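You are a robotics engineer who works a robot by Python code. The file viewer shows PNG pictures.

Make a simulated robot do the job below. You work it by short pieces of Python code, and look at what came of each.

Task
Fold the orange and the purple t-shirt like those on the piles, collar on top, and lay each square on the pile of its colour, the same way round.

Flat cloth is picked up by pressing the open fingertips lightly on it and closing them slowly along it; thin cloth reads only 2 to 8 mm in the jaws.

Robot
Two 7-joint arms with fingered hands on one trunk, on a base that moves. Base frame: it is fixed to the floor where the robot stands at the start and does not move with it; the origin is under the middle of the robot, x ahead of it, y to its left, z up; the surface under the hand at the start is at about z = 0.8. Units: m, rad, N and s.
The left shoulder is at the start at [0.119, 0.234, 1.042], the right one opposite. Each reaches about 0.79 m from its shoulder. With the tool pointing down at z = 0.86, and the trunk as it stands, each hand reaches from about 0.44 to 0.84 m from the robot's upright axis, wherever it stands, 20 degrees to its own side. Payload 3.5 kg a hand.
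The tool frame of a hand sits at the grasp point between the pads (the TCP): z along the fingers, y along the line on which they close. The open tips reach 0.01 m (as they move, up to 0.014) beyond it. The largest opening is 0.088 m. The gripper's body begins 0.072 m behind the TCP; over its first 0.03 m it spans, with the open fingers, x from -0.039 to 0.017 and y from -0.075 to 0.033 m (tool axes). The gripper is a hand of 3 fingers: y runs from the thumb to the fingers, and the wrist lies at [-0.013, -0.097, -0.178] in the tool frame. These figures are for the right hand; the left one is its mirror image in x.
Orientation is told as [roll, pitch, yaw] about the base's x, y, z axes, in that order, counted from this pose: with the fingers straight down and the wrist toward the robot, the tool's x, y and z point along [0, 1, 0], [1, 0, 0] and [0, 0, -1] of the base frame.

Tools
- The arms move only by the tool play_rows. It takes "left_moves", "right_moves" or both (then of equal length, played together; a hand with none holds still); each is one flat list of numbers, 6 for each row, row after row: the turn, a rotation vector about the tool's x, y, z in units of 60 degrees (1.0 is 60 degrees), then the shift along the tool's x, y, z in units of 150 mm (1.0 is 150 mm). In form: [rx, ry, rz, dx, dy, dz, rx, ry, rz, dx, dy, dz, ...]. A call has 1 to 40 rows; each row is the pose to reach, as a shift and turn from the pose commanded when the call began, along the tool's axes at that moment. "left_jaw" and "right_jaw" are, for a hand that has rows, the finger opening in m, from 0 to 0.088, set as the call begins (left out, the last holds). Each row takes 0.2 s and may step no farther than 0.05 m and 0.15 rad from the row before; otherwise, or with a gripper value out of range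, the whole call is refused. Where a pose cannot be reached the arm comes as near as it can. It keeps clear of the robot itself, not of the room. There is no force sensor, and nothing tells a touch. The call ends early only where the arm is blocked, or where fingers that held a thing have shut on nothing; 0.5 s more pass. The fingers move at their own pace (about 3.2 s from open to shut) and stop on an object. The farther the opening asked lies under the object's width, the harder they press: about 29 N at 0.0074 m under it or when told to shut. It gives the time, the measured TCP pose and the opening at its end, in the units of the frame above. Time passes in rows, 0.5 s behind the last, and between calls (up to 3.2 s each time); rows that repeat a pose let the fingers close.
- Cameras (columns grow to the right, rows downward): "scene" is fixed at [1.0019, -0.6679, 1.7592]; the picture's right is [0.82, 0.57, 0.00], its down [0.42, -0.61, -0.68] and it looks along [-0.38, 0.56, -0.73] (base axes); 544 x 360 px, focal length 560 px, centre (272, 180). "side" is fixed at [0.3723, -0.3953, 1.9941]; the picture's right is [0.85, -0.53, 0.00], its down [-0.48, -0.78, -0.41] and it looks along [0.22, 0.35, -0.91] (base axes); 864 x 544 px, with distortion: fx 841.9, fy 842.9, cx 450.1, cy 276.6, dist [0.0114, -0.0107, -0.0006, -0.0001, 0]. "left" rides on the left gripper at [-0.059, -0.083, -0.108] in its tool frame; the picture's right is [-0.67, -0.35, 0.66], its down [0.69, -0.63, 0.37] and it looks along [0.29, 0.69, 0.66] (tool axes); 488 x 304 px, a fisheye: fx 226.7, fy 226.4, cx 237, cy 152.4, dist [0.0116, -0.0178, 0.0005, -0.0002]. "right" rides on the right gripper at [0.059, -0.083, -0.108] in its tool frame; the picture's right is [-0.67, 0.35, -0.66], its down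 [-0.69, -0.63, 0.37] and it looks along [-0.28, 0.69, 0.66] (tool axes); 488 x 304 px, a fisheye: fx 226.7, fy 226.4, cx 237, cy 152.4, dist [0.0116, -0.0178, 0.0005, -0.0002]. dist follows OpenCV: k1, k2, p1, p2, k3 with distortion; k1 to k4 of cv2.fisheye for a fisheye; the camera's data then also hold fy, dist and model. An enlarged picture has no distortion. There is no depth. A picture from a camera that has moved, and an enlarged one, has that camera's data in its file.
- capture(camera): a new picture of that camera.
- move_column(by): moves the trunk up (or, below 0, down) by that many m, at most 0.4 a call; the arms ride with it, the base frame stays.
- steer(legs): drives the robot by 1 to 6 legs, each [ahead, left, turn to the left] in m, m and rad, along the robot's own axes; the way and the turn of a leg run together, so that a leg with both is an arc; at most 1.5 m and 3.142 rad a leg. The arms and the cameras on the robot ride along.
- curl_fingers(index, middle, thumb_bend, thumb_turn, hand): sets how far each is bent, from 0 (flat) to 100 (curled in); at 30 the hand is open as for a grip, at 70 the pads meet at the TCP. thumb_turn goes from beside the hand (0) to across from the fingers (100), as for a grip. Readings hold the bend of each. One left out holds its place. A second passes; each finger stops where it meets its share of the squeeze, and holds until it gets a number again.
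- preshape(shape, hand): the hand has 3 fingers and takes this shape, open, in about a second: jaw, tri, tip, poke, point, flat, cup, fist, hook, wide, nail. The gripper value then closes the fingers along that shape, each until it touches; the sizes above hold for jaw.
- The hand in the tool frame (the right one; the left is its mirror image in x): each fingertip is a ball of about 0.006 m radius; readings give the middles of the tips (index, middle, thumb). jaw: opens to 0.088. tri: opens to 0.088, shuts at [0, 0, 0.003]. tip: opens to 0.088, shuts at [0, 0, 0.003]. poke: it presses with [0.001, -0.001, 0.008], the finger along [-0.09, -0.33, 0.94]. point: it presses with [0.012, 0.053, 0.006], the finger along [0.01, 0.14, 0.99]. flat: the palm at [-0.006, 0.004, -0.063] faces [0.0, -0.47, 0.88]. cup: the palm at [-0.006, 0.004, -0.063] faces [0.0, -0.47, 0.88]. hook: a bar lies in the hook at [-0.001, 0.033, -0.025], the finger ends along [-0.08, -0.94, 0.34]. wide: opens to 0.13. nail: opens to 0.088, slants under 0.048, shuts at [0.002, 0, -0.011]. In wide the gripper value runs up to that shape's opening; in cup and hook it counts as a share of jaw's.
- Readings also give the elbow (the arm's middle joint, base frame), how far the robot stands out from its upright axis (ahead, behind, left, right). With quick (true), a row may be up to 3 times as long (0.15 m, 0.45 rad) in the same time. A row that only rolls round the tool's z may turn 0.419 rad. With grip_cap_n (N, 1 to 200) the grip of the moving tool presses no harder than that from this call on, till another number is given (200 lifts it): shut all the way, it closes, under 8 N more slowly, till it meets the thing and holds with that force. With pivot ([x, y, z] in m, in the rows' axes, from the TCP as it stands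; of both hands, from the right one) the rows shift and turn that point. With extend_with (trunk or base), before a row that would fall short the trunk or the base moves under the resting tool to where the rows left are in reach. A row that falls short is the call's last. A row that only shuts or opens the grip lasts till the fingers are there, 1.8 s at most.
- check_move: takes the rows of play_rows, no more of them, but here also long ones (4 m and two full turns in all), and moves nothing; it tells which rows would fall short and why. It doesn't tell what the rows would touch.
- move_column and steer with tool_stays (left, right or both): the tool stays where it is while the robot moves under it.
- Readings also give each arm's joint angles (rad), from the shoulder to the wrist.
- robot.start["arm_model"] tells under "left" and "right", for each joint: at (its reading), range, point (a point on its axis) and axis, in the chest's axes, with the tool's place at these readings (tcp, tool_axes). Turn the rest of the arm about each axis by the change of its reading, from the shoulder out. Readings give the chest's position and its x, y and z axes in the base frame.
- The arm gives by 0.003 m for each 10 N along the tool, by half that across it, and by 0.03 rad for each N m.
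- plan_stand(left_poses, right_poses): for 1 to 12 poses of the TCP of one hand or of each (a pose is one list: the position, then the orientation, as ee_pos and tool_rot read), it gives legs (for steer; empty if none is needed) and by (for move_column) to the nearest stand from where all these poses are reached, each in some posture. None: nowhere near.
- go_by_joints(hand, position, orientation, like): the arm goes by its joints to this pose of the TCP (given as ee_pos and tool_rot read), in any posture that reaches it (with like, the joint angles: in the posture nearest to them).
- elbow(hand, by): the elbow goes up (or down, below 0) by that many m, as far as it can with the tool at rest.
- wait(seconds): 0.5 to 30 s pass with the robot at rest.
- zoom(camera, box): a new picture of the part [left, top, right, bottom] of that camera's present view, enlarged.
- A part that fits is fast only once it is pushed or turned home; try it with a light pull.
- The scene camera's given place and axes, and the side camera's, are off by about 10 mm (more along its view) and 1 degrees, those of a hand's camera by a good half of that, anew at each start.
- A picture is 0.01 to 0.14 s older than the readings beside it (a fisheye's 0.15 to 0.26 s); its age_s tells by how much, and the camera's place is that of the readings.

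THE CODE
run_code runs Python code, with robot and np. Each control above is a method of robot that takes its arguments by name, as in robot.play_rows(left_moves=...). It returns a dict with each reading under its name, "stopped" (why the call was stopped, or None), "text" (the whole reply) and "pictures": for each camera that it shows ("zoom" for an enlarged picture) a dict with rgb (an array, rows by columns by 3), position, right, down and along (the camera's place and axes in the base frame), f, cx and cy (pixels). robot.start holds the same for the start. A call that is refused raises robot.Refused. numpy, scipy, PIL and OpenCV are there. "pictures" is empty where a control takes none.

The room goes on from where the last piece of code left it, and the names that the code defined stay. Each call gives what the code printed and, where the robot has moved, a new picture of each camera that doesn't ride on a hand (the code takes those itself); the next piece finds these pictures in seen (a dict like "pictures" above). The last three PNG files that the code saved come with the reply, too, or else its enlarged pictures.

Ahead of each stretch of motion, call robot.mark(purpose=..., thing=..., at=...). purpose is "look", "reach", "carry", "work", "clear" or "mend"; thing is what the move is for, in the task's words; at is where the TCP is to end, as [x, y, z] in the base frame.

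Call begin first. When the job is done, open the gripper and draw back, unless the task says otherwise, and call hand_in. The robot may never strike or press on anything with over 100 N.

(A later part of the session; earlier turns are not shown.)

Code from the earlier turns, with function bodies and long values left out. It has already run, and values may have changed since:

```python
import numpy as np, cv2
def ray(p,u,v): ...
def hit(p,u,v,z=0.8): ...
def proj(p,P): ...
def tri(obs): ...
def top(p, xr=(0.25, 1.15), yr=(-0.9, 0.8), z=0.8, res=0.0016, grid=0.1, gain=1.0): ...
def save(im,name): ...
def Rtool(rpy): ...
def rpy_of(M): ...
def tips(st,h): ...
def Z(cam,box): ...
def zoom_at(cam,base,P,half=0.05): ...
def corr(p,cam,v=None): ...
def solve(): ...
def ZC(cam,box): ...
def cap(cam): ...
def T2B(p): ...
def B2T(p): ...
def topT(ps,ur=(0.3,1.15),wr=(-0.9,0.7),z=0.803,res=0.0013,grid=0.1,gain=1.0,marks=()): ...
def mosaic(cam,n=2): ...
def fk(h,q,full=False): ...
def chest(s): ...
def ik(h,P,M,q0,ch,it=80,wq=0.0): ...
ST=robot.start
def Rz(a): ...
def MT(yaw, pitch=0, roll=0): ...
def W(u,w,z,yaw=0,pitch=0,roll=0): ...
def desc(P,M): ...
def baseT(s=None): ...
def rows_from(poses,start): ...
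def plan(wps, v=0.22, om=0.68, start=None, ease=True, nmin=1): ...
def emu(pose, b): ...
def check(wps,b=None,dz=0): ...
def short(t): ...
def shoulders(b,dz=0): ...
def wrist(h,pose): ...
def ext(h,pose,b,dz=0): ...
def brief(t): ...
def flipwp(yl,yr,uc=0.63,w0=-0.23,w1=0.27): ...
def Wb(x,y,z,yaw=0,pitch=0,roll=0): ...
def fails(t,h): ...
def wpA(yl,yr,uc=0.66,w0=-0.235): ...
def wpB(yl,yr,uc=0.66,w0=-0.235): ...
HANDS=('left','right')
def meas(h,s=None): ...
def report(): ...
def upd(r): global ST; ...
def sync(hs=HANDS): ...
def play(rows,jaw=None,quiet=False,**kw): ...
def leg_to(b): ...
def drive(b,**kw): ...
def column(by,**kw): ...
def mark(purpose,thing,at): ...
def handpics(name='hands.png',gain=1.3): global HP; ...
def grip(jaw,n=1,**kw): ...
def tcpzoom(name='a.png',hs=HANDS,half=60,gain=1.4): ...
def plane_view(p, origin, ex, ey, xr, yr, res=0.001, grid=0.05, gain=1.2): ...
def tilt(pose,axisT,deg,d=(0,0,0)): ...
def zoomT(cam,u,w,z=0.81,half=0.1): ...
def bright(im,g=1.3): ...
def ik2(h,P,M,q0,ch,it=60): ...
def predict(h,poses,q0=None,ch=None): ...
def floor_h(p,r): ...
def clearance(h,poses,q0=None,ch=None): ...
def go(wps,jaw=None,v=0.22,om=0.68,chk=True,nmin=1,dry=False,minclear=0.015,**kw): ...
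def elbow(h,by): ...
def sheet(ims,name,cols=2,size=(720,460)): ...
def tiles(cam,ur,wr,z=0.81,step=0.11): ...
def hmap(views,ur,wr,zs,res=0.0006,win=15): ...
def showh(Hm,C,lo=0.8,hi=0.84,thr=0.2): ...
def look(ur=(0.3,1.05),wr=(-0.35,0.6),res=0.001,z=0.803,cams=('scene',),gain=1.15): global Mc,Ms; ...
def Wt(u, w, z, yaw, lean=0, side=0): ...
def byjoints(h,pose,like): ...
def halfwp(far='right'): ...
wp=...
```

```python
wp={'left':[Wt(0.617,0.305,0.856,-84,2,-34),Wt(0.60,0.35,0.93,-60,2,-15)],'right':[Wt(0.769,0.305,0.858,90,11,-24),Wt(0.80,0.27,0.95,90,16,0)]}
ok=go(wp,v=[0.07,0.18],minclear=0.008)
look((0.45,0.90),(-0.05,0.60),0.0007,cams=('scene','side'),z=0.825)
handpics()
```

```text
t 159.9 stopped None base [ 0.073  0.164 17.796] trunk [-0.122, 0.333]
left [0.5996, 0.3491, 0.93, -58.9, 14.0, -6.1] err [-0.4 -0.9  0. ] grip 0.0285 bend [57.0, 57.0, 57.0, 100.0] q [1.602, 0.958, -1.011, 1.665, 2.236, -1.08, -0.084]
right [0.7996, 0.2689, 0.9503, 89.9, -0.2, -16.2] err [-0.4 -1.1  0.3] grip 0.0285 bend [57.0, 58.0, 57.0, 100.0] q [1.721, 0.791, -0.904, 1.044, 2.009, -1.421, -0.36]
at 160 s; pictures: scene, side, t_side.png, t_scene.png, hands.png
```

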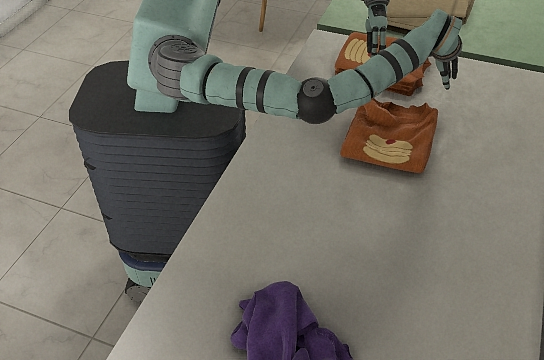

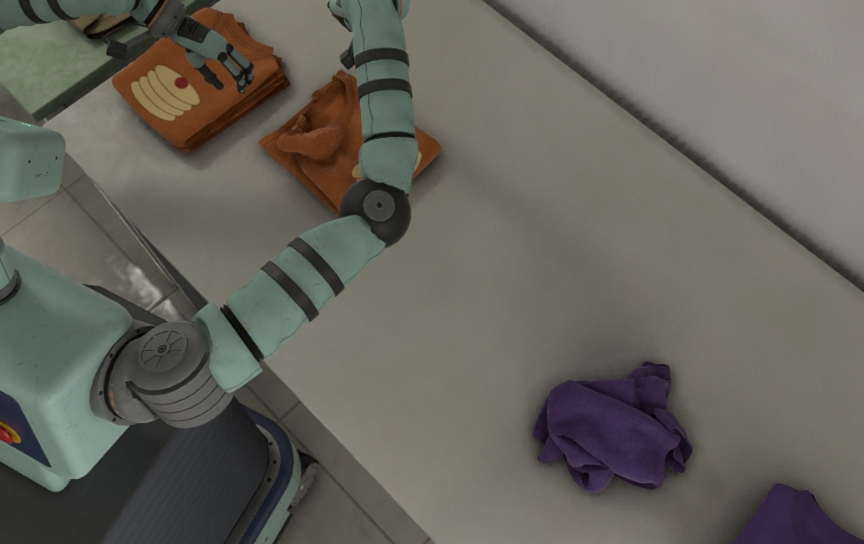

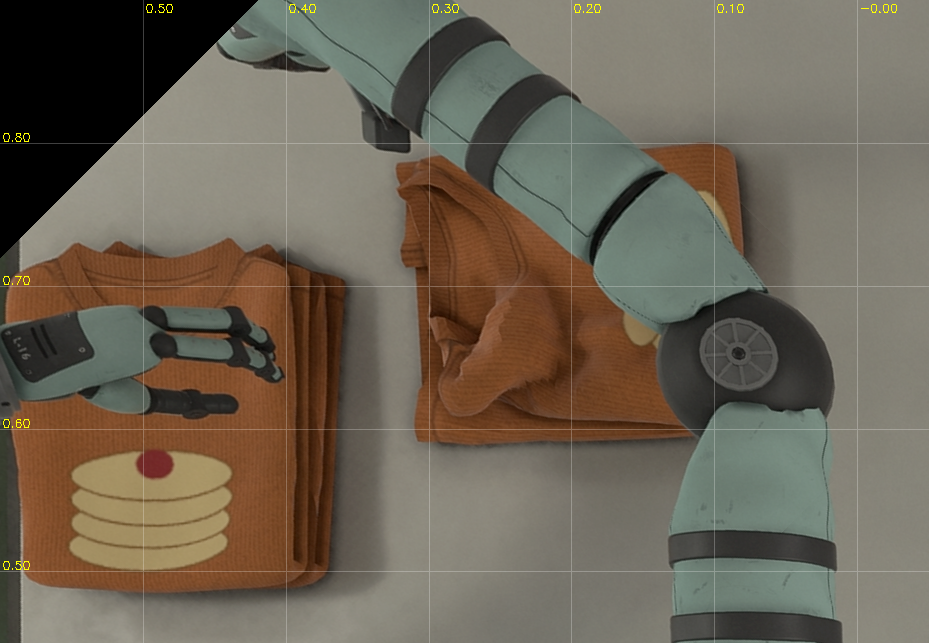

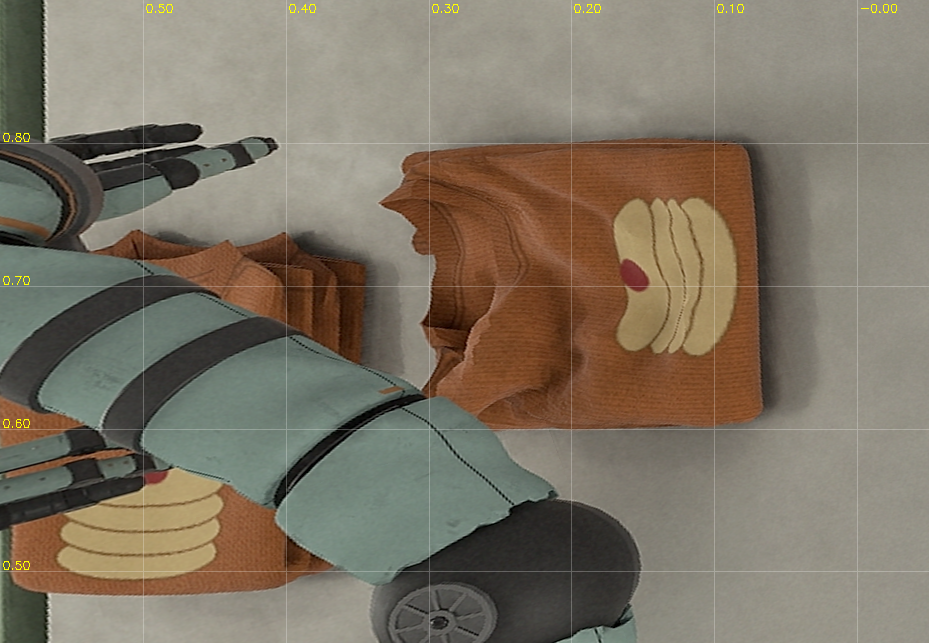

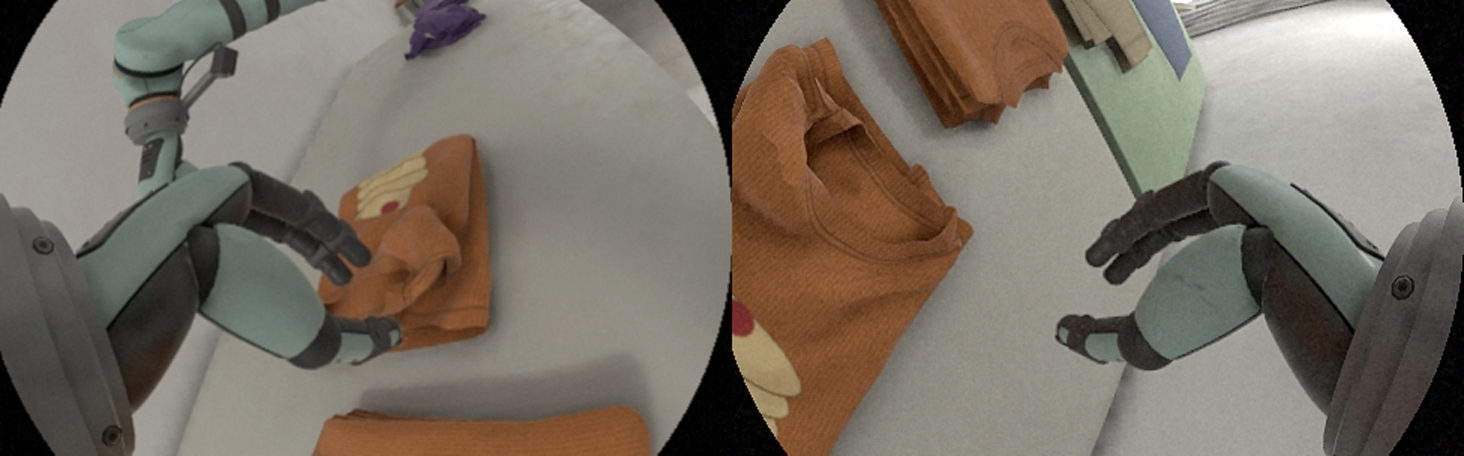

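```python
zs={c:zoomT(c,0.66,0.25,0.83,0.075) for c in('side','scene','left','right')}
sheet([bright(z['rgb']) for z in zs.values()],'a.png',2,(760,490))
save(np.vstack([np.hstack([topT(zs[c],(0.58,0.74),(0.17,0.33),z=z,res=0.0004,grid=0.02,gain=1.3) for c in zs]) for z in(0.825,0.85)]),'b.png')
```

```text
at 160 s; pictures: a.png, b.png
```

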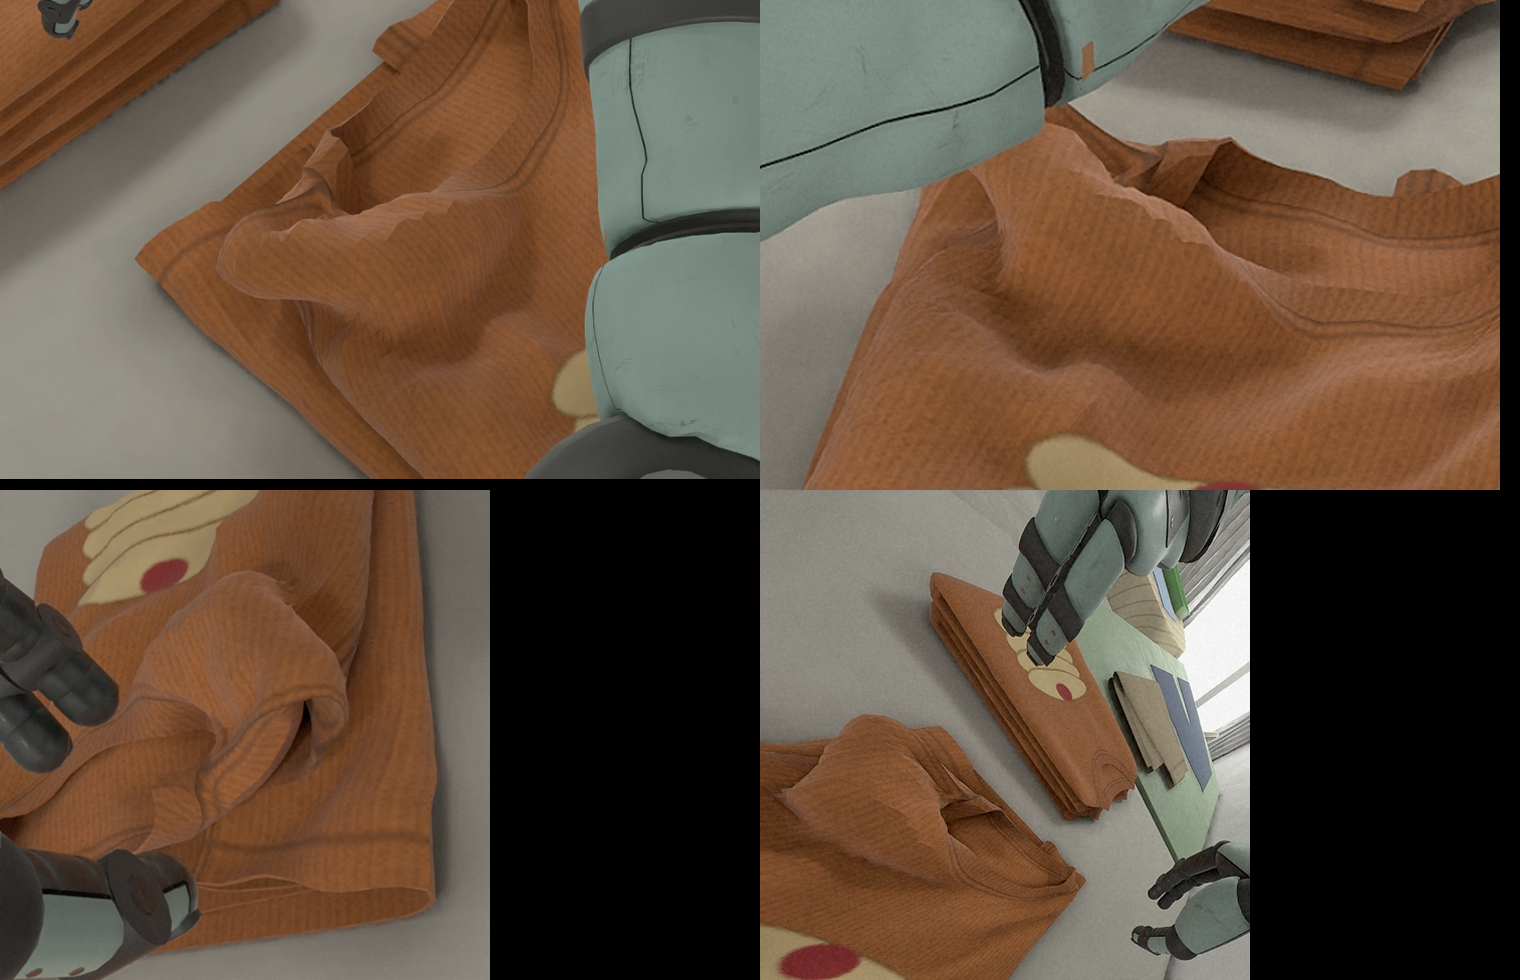

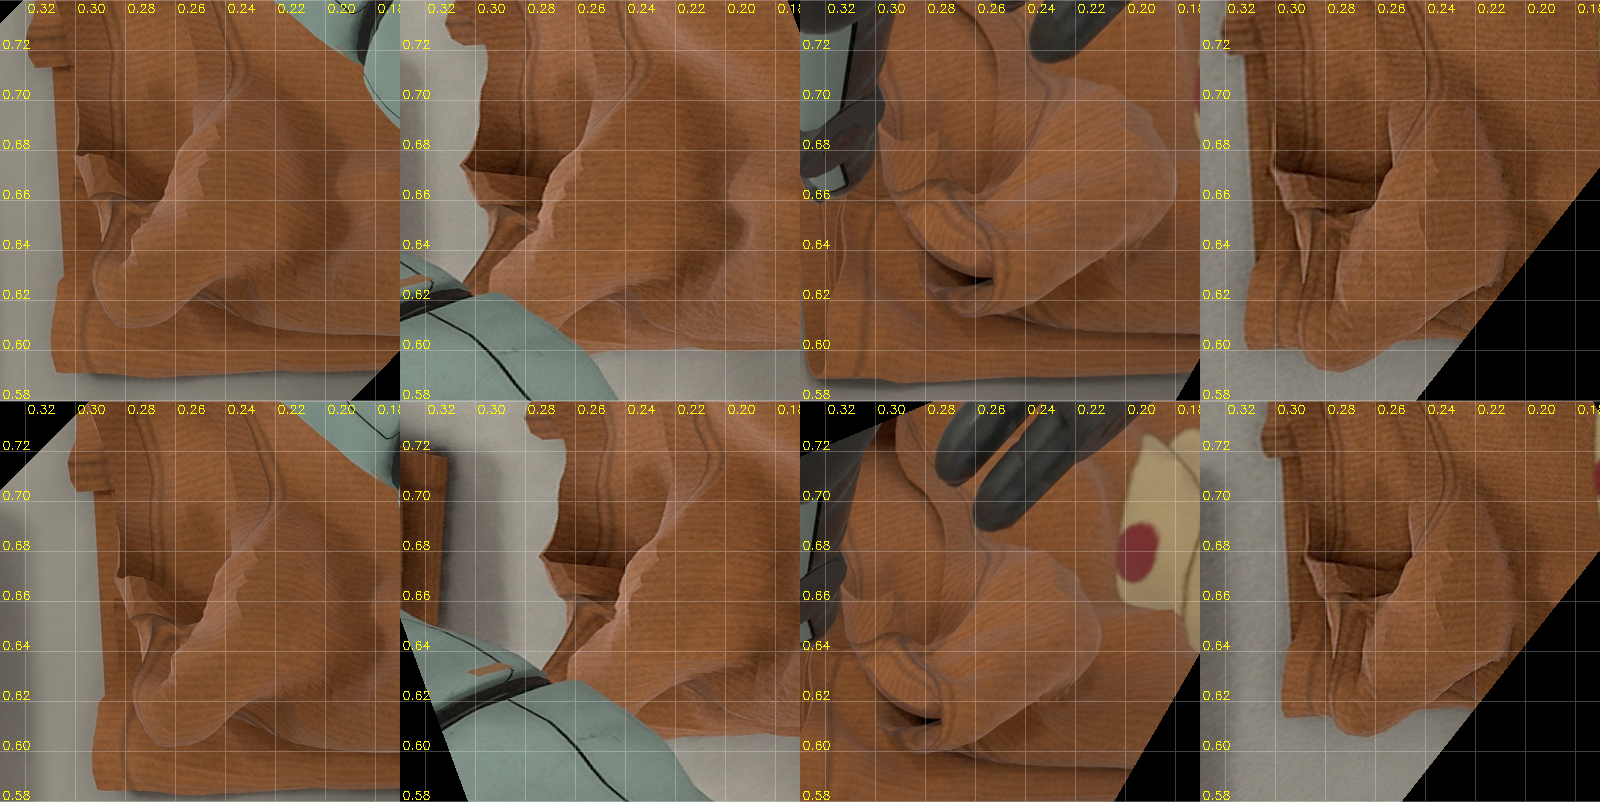

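```python
def pair(u,w,z,yaw,d=0.148,toe=25,pitch=0):
    a=np.radians(yaw);n=np.array([-np.sin(a),np.cos(a)])*d/2
    return {'left':W(u+n[0],w+n[1],z,yaw-toe,pitch),'right':W(u-n[0],w-n[1],z,yaw+toe,pitch)}
def seq(*ps): return {h:[p[h] for p in ps] for h in HANDS}
pick=seq(pair(0.70,0.09,0.9,92),pair(0.70,0.09,0.815,92,pitch=7),pair(0.70,0.12,0.88,92,pitch=7),pair(0.69,0.2,1.0,85,pitch=10),pair(0.67,0.27,1.11,70,pitch=15),pair(0.63,0.29,1.115,32,pitch=20))
for b in[(0.085,-0.04,30),(0.085,-0.02,30),(0.085,-0.06,28)]:
    print(b,[ext(h,pick[h][1],b) for h in HANDS],brief(check(pick,b)))
place=seq(pair(0.65,0.48,1.115,2,pitch=20),pair(0.72,0.48,1.08,0,pitch=20),pair(0.62,0.48,0.97,0,pitch=20),pair(0.513,0.48,0.865,0,pitch=25))
for b in[(0.02,0.40,5),(0.0,0.38,8),(-0.02,0.42,4)]:
    print(b,brief(check(place,b)))
# green bench corner
sd=corr(robot.start['pictures']['side'],'side');sc=corr(robot.start['pictures']['scene'],'scene')
for z in(0.6,0.7,0.8): print(z,B2T(hit(sd,38,120,z)).round(3),B2T(hit(sd,0,62,z)).round(3),B2T(hit(sc,318,24,z)).round(3))
save(ZC('scene',[230,0,400,70])['rgb'],'a.png')
```

```text
(0.085, -0.04, 30) [0.555, 0.566] left row 1, 2, 3 [row 1: the arm would meet the robot's body] 0.004 0.052
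(0.085, -0.02, 30) [0.563, 0.56] left row 1, 2, 3 [row 1: the arm would meet the robot's body] 0.014 0.14
(0.085, -0.06, 28) [0.538, 0.58] right row 4, 5 [row 4: the arm is stretched] 0.036 0.035
(0.02, 0.4, 5) every row is in reach
(0.0, 0.38, 8) every row is in reach
(-0.02, 0.42, 4) every row is in reach
0.6 [0.377 0.803 0.6  ] [0.401 0.978 0.6  ] [0.269 0.951 0.6  ]
0.7 [0.37  0.712 0.7  ] [0.393 0.875 0.7  ] [0.318 0.794 0.7  ]
0.8 [0.363 0.621 0.8  ] [0.384 0.771 0.8  ] [0.366 0.636 0.8  ]
at 160 s; pictures: scene, side, a.png
```

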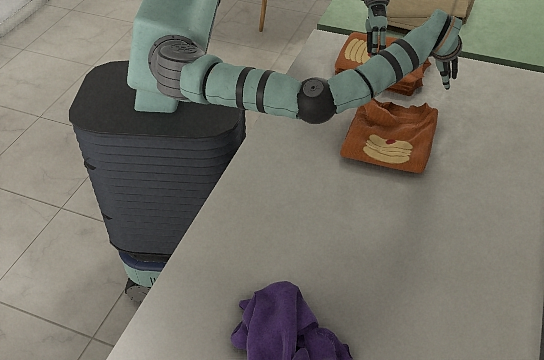

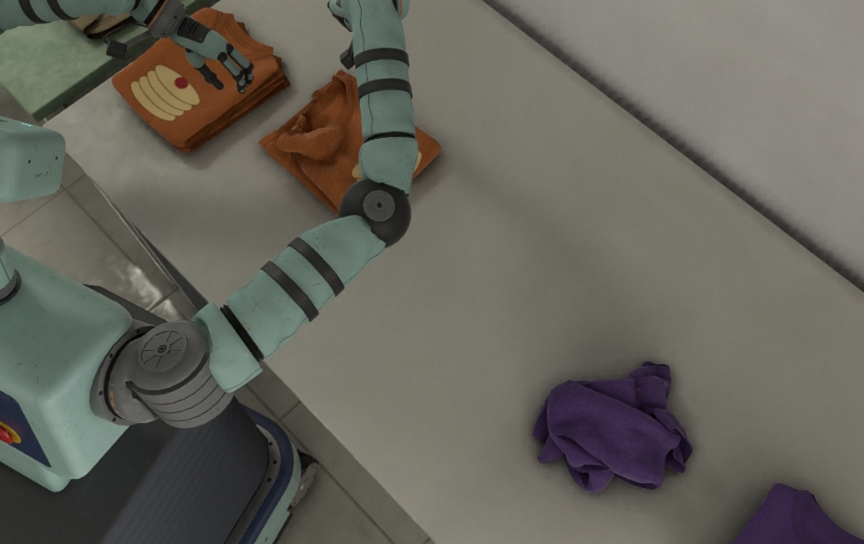

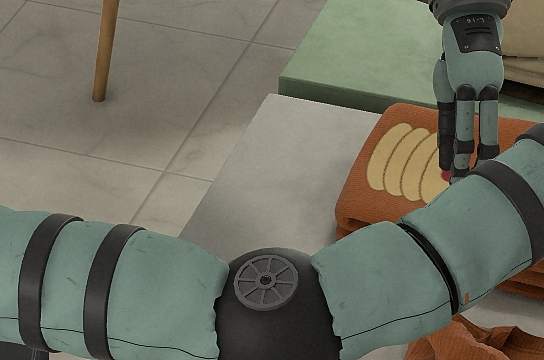

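```python
pick=seq(pair(0.70,0.09,0.9,92,toe=28),pair(0.70,0.09,0.815,92,toe=28,pitch=7),pair(0.695,0.12,0.88,90,toe=28,pitch=8),pair(0.675,0.18,1.0,78,pitch=14),pair(0.65,0.23,1.10,60,pitch=20),pair(0.62,0.26,1.115,32,pitch=20))
b=(0.086,-0.06,29)
t=check(pick,b);print(brief(t))
if 'every row' in t:
    mark('reach','orange t-shirt',[0.70,0.09,0.815])
    drive(b)
    look((0.45,0.90),(-0.02,0.62),0.0006,cams=('scene','side'),z=0.82)
```

```text
every row is in reach
t 161.7 stopped None base [ 0.09  -0.059 29.198] trunk [-0.122, 0.333]
left [0.5678, 0.2245, 0.9291, -47.7, 14.1, -6.2] err [0. 0. 0.] grip 0.0285 bend [57.0, 57.0, 57.0, 100.0] q [1.6, 0.958, -1.011, 1.663, 2.238, -1.082, -0.086]
right [0.7792, 0.1852, 0.9494, 101.1, -0.4, -16.1] err [0. 0. 0.] grip 0.0285 bend [57.0, 58.0, 57.0, 100.0] q [1.723, 0.787, -0.904, 1.042, 2.009, -1.422, -0.36]
at 162 s; pictures: scene, side, t_side.png, t_scene.png
```

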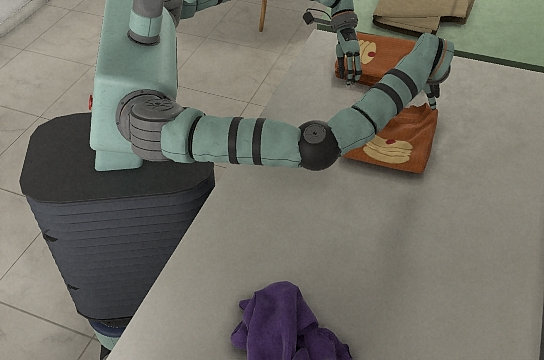

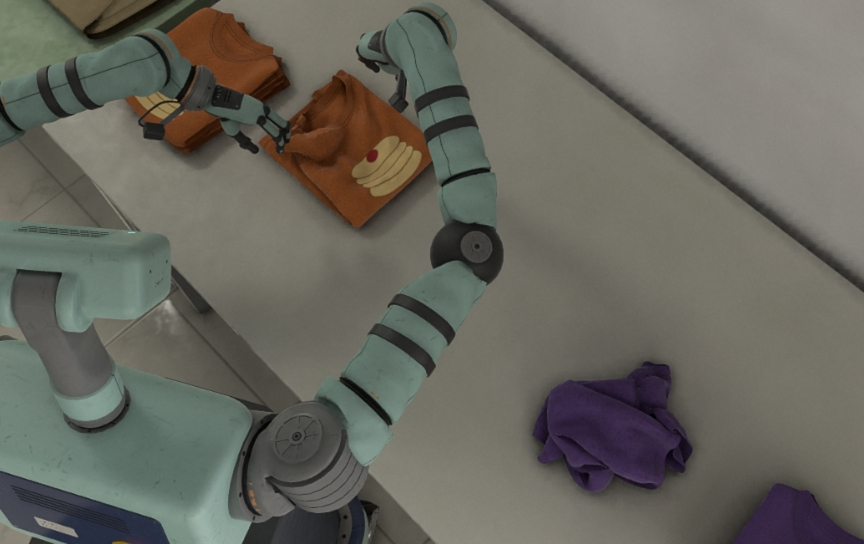

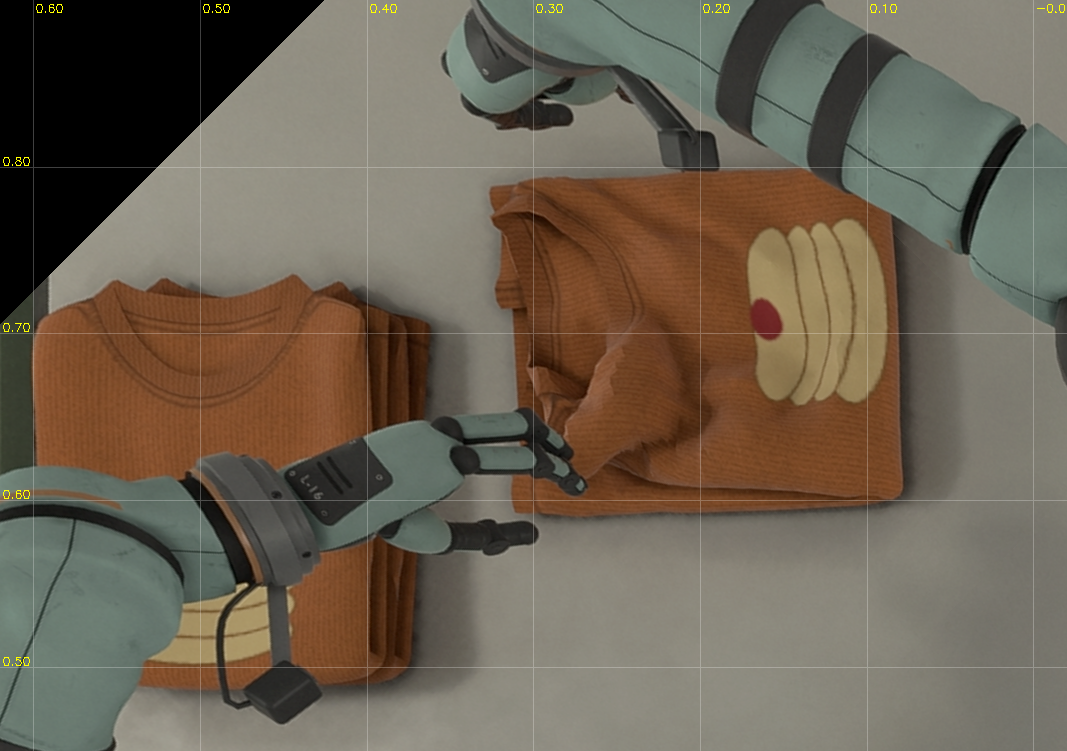

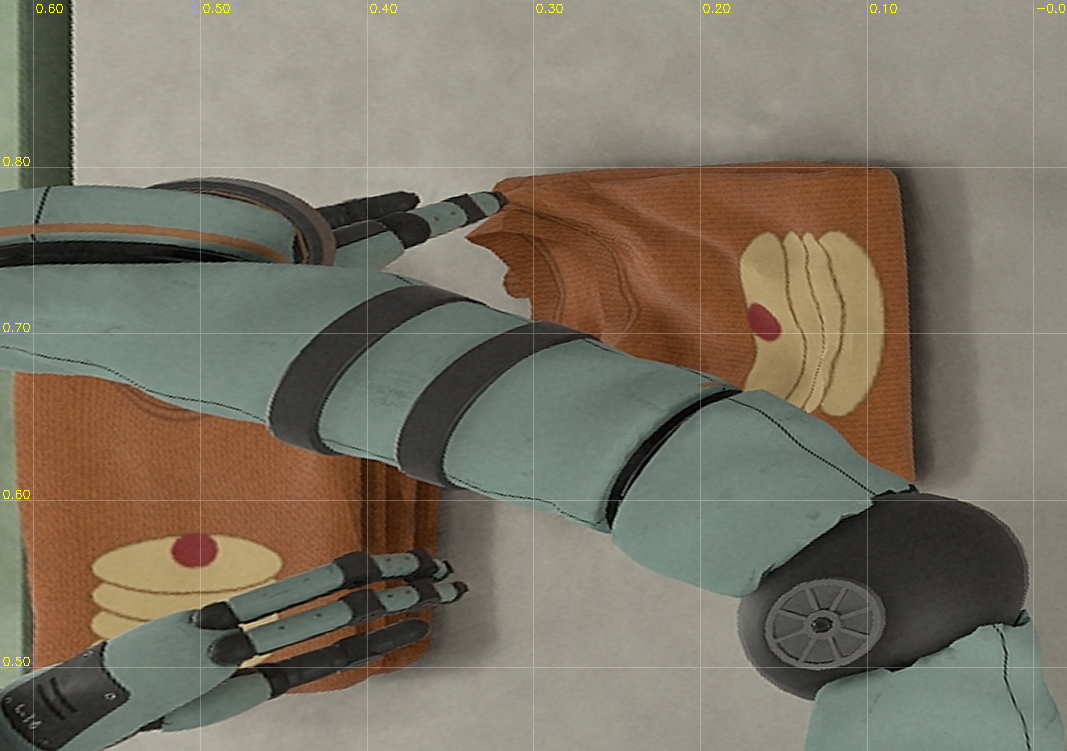

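```python
app=seq(pair(0.695,0.12,0.93,92,d=0.19,toe=55,pitch=6),pair(0.70,0.102,0.865,92.5,d=0.146,toe=29,pitch=6),pair(0.70,0.1025,0.835,92.5,d=0.144,toe=28,pitch=6),pair(0.70,0.1025,0.812,92.5,d=0.144,toe=28,pitch=6))
app['right'][0]=W(0.78,0.135,0.925,116,4,-6)
ok=go(app,jaw={'left':0.042,'right':0.042},v=[0.22,0.18,0.1,0.05],om=0.72)
tcpzoom('a.png',half=65)
```

```text
t 166.2 stopped None base [ 0.09  -0.059 29.198] trunk [-0.122, 0.333]
left [0.6285, 0.0961, 0.8139, 64.5, 6.3, 0.1] err [ 0.5 -3.2  1.9] grip 0.041 bend [51.0, 51.0, 52.0, 100.0] q [2.082, 0.03, -1.672, 1.134, 1.902, -2.023, 2.847]
right [0.7724, 0.1025, 0.8139, 120.7, 6.4, -0.1] err [ 0.5 -3.1  1.9] grip 0.0413 bend [51.0, 52.0, 50.0, 100.0] q [1.492, 0.693, -0.742, 0.649, 2.429, -1.819, -0.853]
at 167 s; pictures: scene, side, a.png
```

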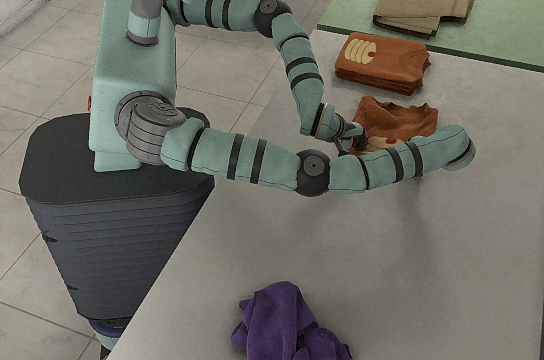

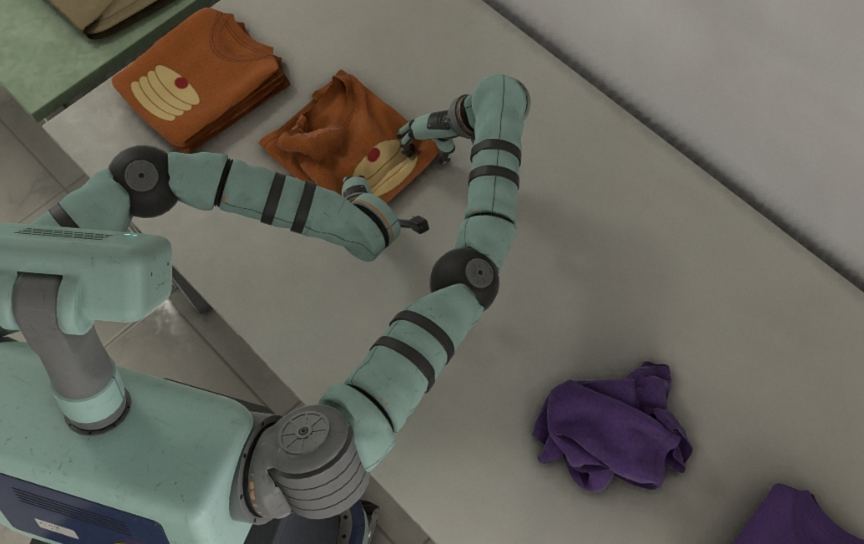

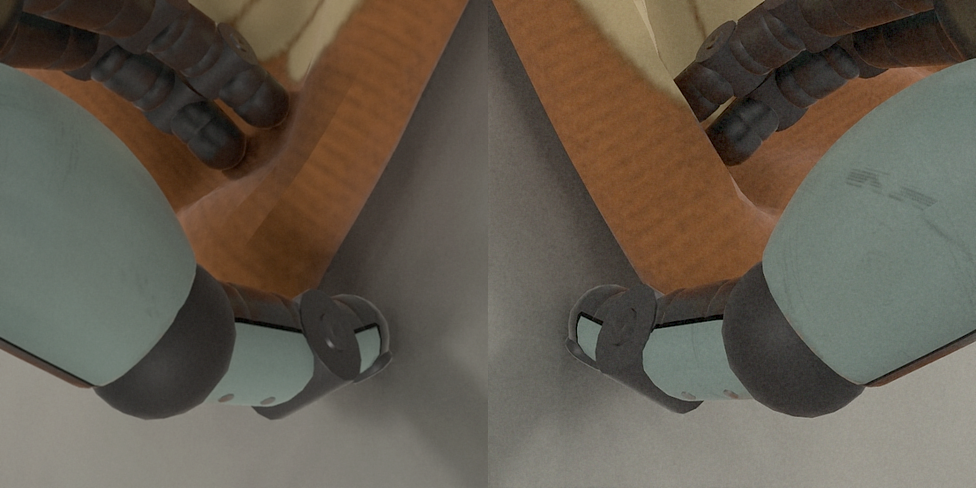

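```python
grip({'left':0.0,'right':0.0})
print(ST['left_fingertips'],ST['right_fingertips'])
tcpzoom('a.png',half=65)
if all(ST[h+'_fingertips'][2][1]<ST[h+'_fingertips'][0][1]-0.008 for h in HANDS):
    mark('carry','orange t-shirt',[0.513,0.48,0.865])
    ok=go(seq(pair(0.70,0.104,0.84,92,d=0.144,toe=28,pitch=6),pair(0.694,0.128,0.905,89,d=0.144,toe=28,pitch=8)),v=[0.06,0.12])
    handpics()
    save(bright(zoomT('scene',0.7,0.15,0.85,0.15)['rgb']),'b.png')
```

```text
t 173.0 stopped None base [ 0.09  -0.059 29.198] trunk [-0.122, 0.333]
left [0.629, 0.0968, 0.8154, 64.5, 6.5, -0.0] err [ 0.9 -2.6  3.4] grip 0.0 bend [63.0, 64.0, 70.0, 100.0] q [2.082, 0.03, -1.67, 1.133, 1.901, -2.025, 2.843]
right [0.7717, 0.1033, 0.8154, 120.4, 6.4, -0.1] err [-0.3 -2.3  3.4] grip 0.0038 bend [64.0, 64.0, 70.0, 100.0] q [1.492, 0.695, -0.742, 0.654, 2.428, -1.815, -0.846]
[[-0.0057, 0.0138, 0.0038], [0.0078, 0.012, 0.0047], [-0.0015, -0.0014, 0.0026]] [[0.0066, 0.0123, 0.0031], [-0.01, 0.0129, 0.0029], [0.0006, -0.0045, 0.0021]]
t 176.0 stopped None base [ 0.09  -0.059 29.198] trunk [-0.122, 0.333]
left [0.6223, 0.1268, 0.9049, 61.0, 8.3, 0.1] err [ 0.2 -2.5 -0.1] grip 0.0 bend [63.0, 64.0, 70.0, 100.0] q [2.236, 0.229, -1.618, 1.339, 2.005, -2.094, 2.812]
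right [0.7661, 0.1229, 0.9058, 116.9, 8.1, -0.1] err [ 0.1 -3.8  0.8] grip 0.0038 bend [65.0, 64.0, 70.0, 100.0] q [1.599, 0.752, -0.716, 0.768, 2.47, -1.852, -0.607]
at 177 s; pictures: scene, side, a.png, hands.png, b.png
```

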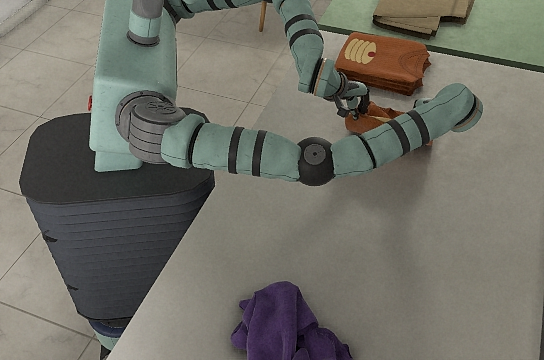

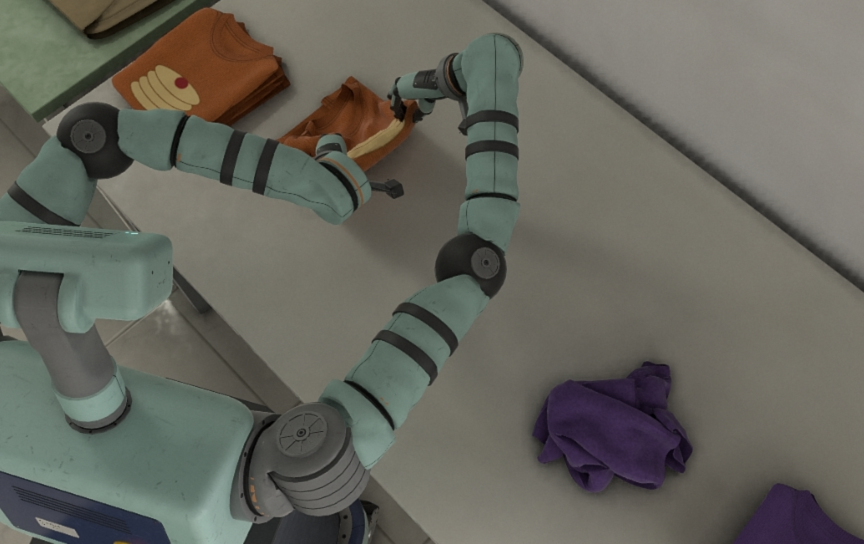

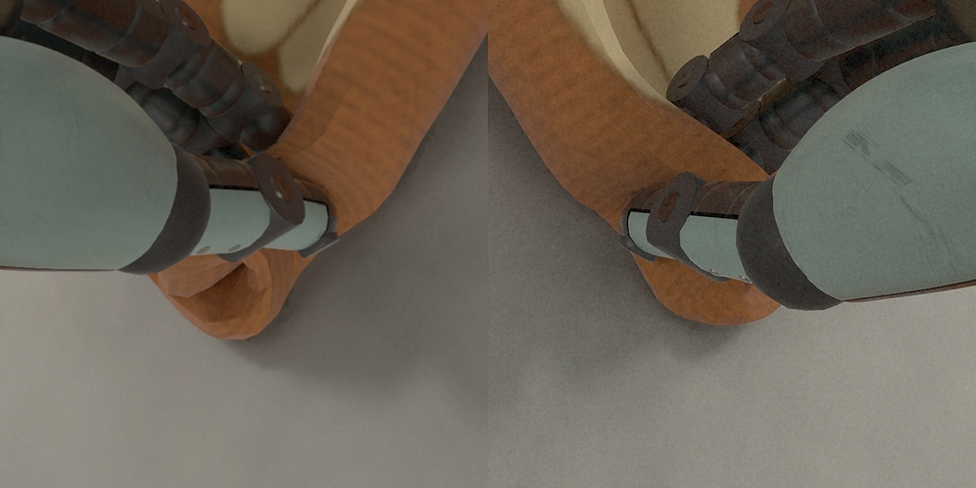

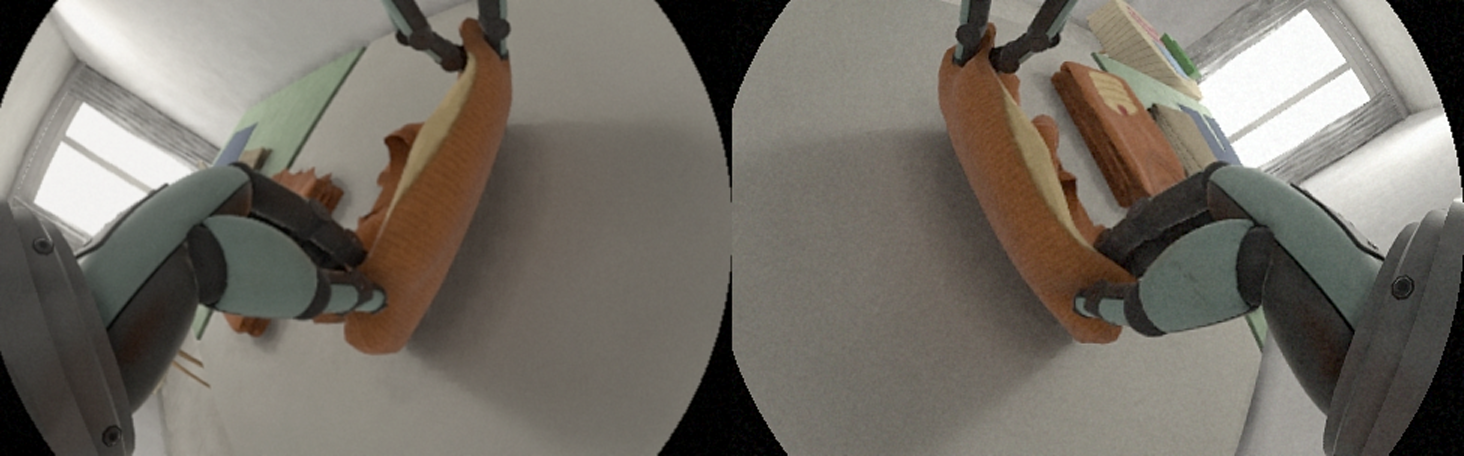

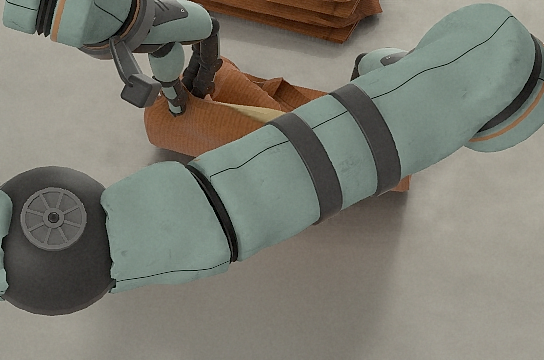

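```python
P=lambda u,w,z,yaw,pitch,toe=28: pair(u,w,z,yaw,d=0.144,toe=toe,pitch=pitch)
ok=go(seq(P(0.68,0.165,0.985,84,10),P(0.66,0.19,1.06,75,12),P(0.64,0.22,1.10,55,14),P(0.63,0.24,1.11,29,14)),v=0.16,om=0.6)
if ok:
    drive((0.02,0.40,4))
    handpics()
    sheet([bright(zoomT('scene',0.64,0.45,0.95,0.2)['rgb']),bright(zoomT('side',0.64,0.45,0.95,0.2)['rgb'])],'b.png')
```

```text
t 183.7 stopped None base [ 0.09  -0.059 29.198] trunk [-0.122, 0.333]
left [0.5943, 0.3011, 1.1107, 1.2, 14.0, -0.1] err [-0.8 -1.9  0.7] grip 0.0 bend [63.0, 65.0, 70.0, 100.0] q [1.911, 0.981, -0.838, 1.641, 1.778, -1.616, 1.112]
right [0.6638, 0.1735, 1.111, 57.1, 14.0, 0.1] err [-1.1 -3.5  1. ] grip 0.0032 bend [67.0, 62.0, 70.0, 100.0] q [2.065, 1.075, -1.089, 1.653, 1.827, -1.414, 1.068]
t 187.0 stopped None base [0.022 0.396 3.701] trunk [-0.122, 0.333]
left [0.6323, 0.5119, 1.1103, -24.1, 14.0, -0.1] err [0. 0. 0.] grip 0.0 bend [62.0, 66.0, 70.0, 100.0] q [1.911, 0.981, -0.838, 1.641, 1.777, -1.616, 1.114]
right [0.6401, 0.3672, 1.1103, 31.8, 14.1, 0.1] err [0. 0. 0.] grip 0.0029 bend [67.0, 62.0, 70.0, 100.0] q [2.063, 1.077, -1.089, 1.656, 1.824, -1.412, 1.068]
at 188 s; pictures: scene, side, hands.png, b.png
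```

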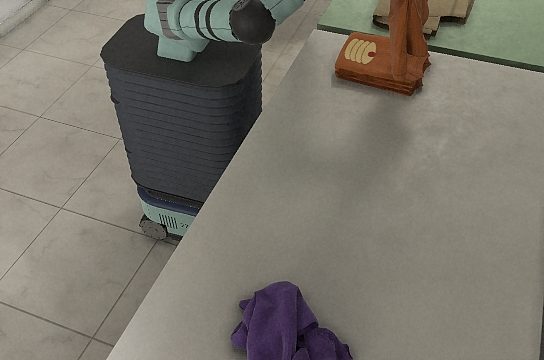

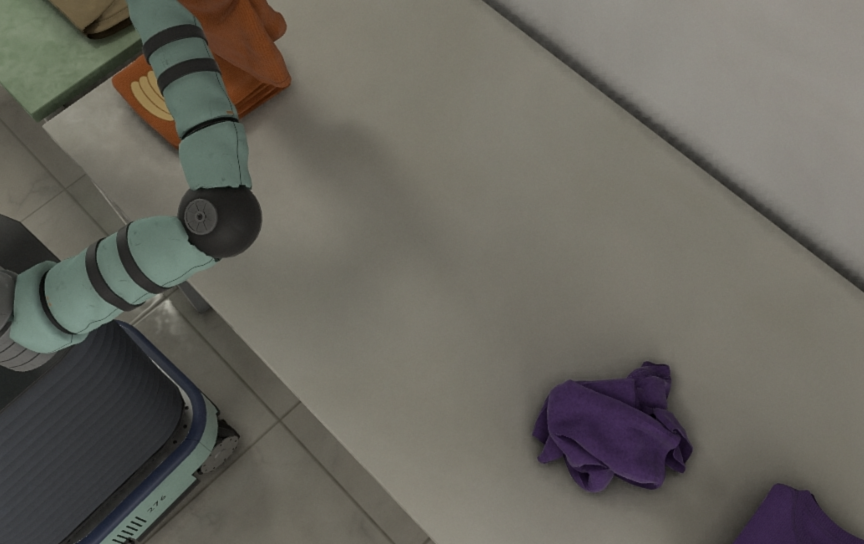

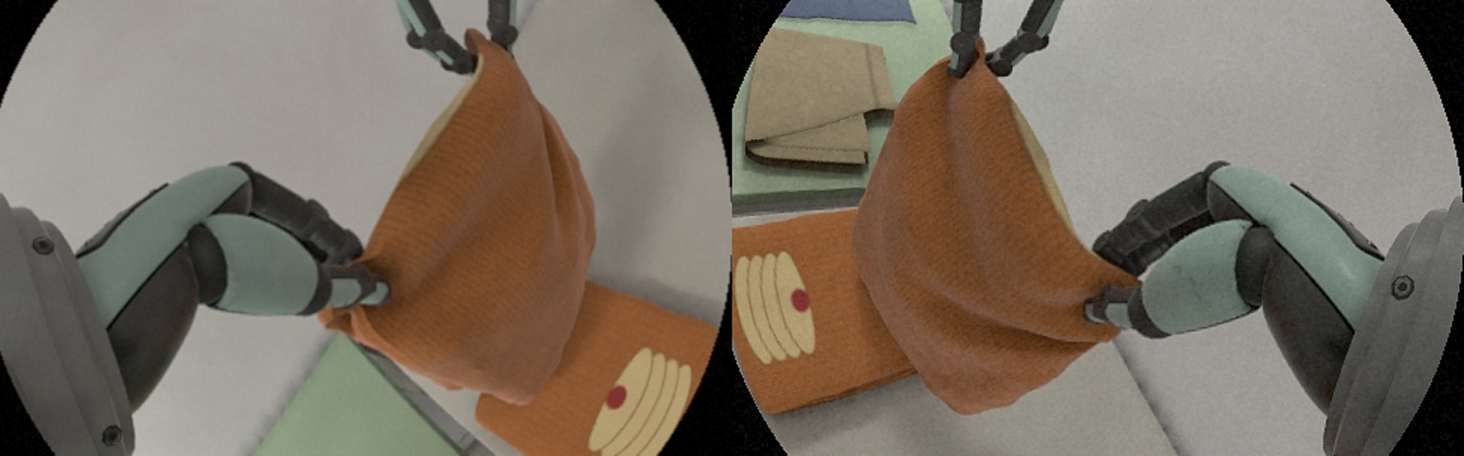

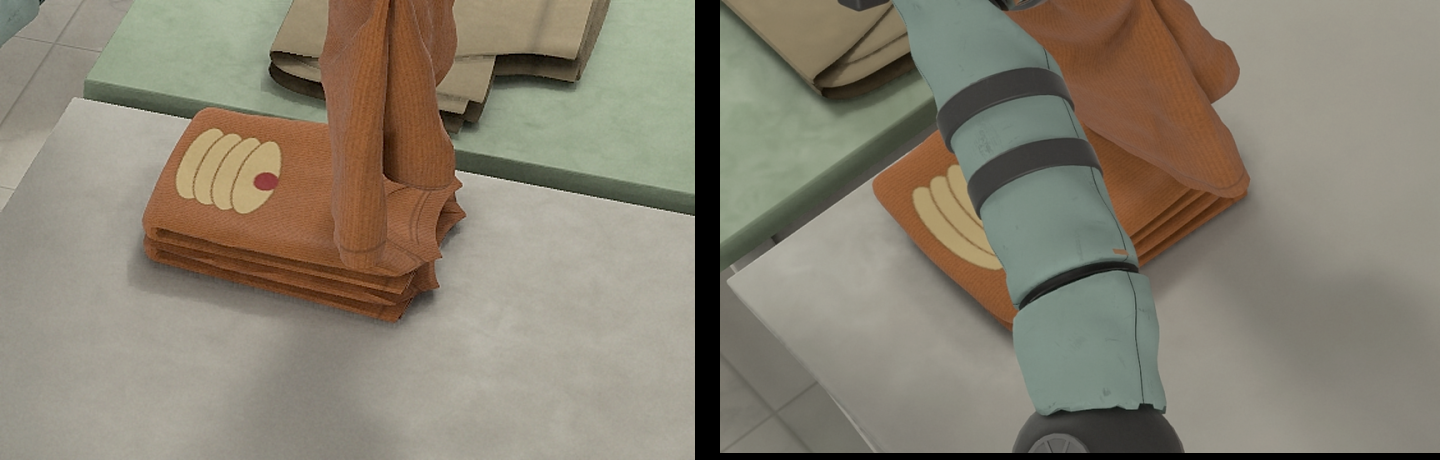

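```python
a=zoomT('scene',0.64,0.38,0.88,0.07);b=zoomT('side',0.64,0.38,0.88,0.07);c=zoomT('right',0.64,0.40,0.87,0.08);d=zoomT('left',0.64,0.48,0.87,0.11)
save(np.hstack([plane_view(p,[0,0.35,0],[1,0,0],[0,0,1],(0.55,0.75),(0.82,1.0),res=0.0005,grid=0.02) for p in(a,b)]+[plane_view(p,[0.635,0,0],[0,-1,0],[0,0,1],(-0.58,-0.30),(0.82,1.0),res=0.0005,grid=0.02) for p in(cap('right'),)]),'a.png')
```

```text
at 189 s; pictures: a.png
```

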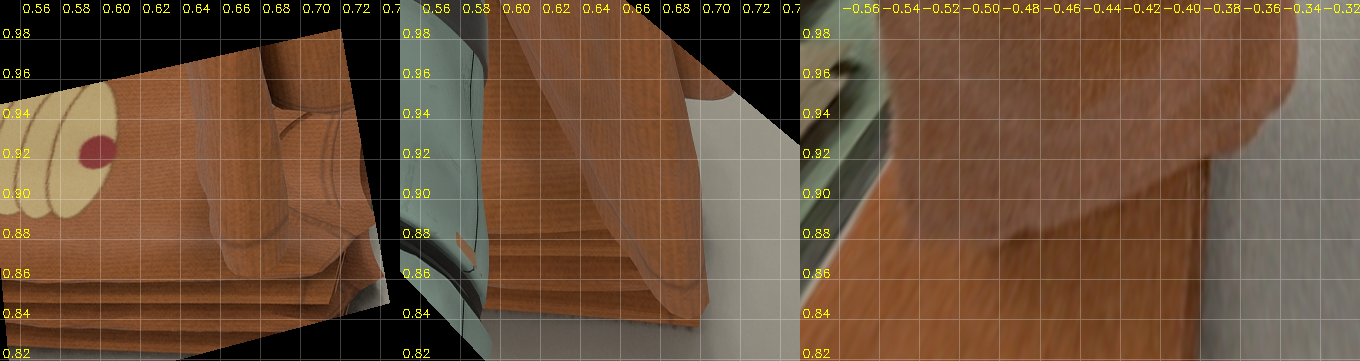

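```python
mark('carry','orange t-shirt',[0.513,0.484,0.865])
ok=go(seq(P(0.69,0.484,1.095,1,14),P(0.685,0.484,1.066,1,14),P(0.635,0.484,1.028,1,14),P(0.578,0.484,0.965,1,16),P(0.535,0.484,0.90,1,19),P(0.522,0.484,0.875,1,22)),v=[0.15,0.08,0.1,0.1,0.1,0.07])
look((0.42,0.82),(0.28,0.66),0.0005,cams=('scene','side'),z=0.845)
handpics()
```

```text
t 193.4 stopped None base [0.022 0.396 3.701] trunk [-0.122, 0.333]
left [0.5219, 0.5543, 0.875, -27.2, 22.1, 0.0] err [ 1.1 -1.7  0. ] grip 0.0 bend [62.0, 66.0, 70.0, 99.0] q [1.054, 1.246, -0.74, 2.409, 0.949, -1.187, 1.316]
right [0.5244, 0.41, 0.8748, 29.1, 22.0, 0.0] err [ 1.1 -2.  -0.2] grip 0.0032 bend [68.0, 62.0, 70.0, 100.0] q [1.637, 0.977, -1.328, 2.356, 0.892, -1.531, 1.955]
at 196 s; pictures: scene, side, t_side.png, t_scene.png, hands.png
```

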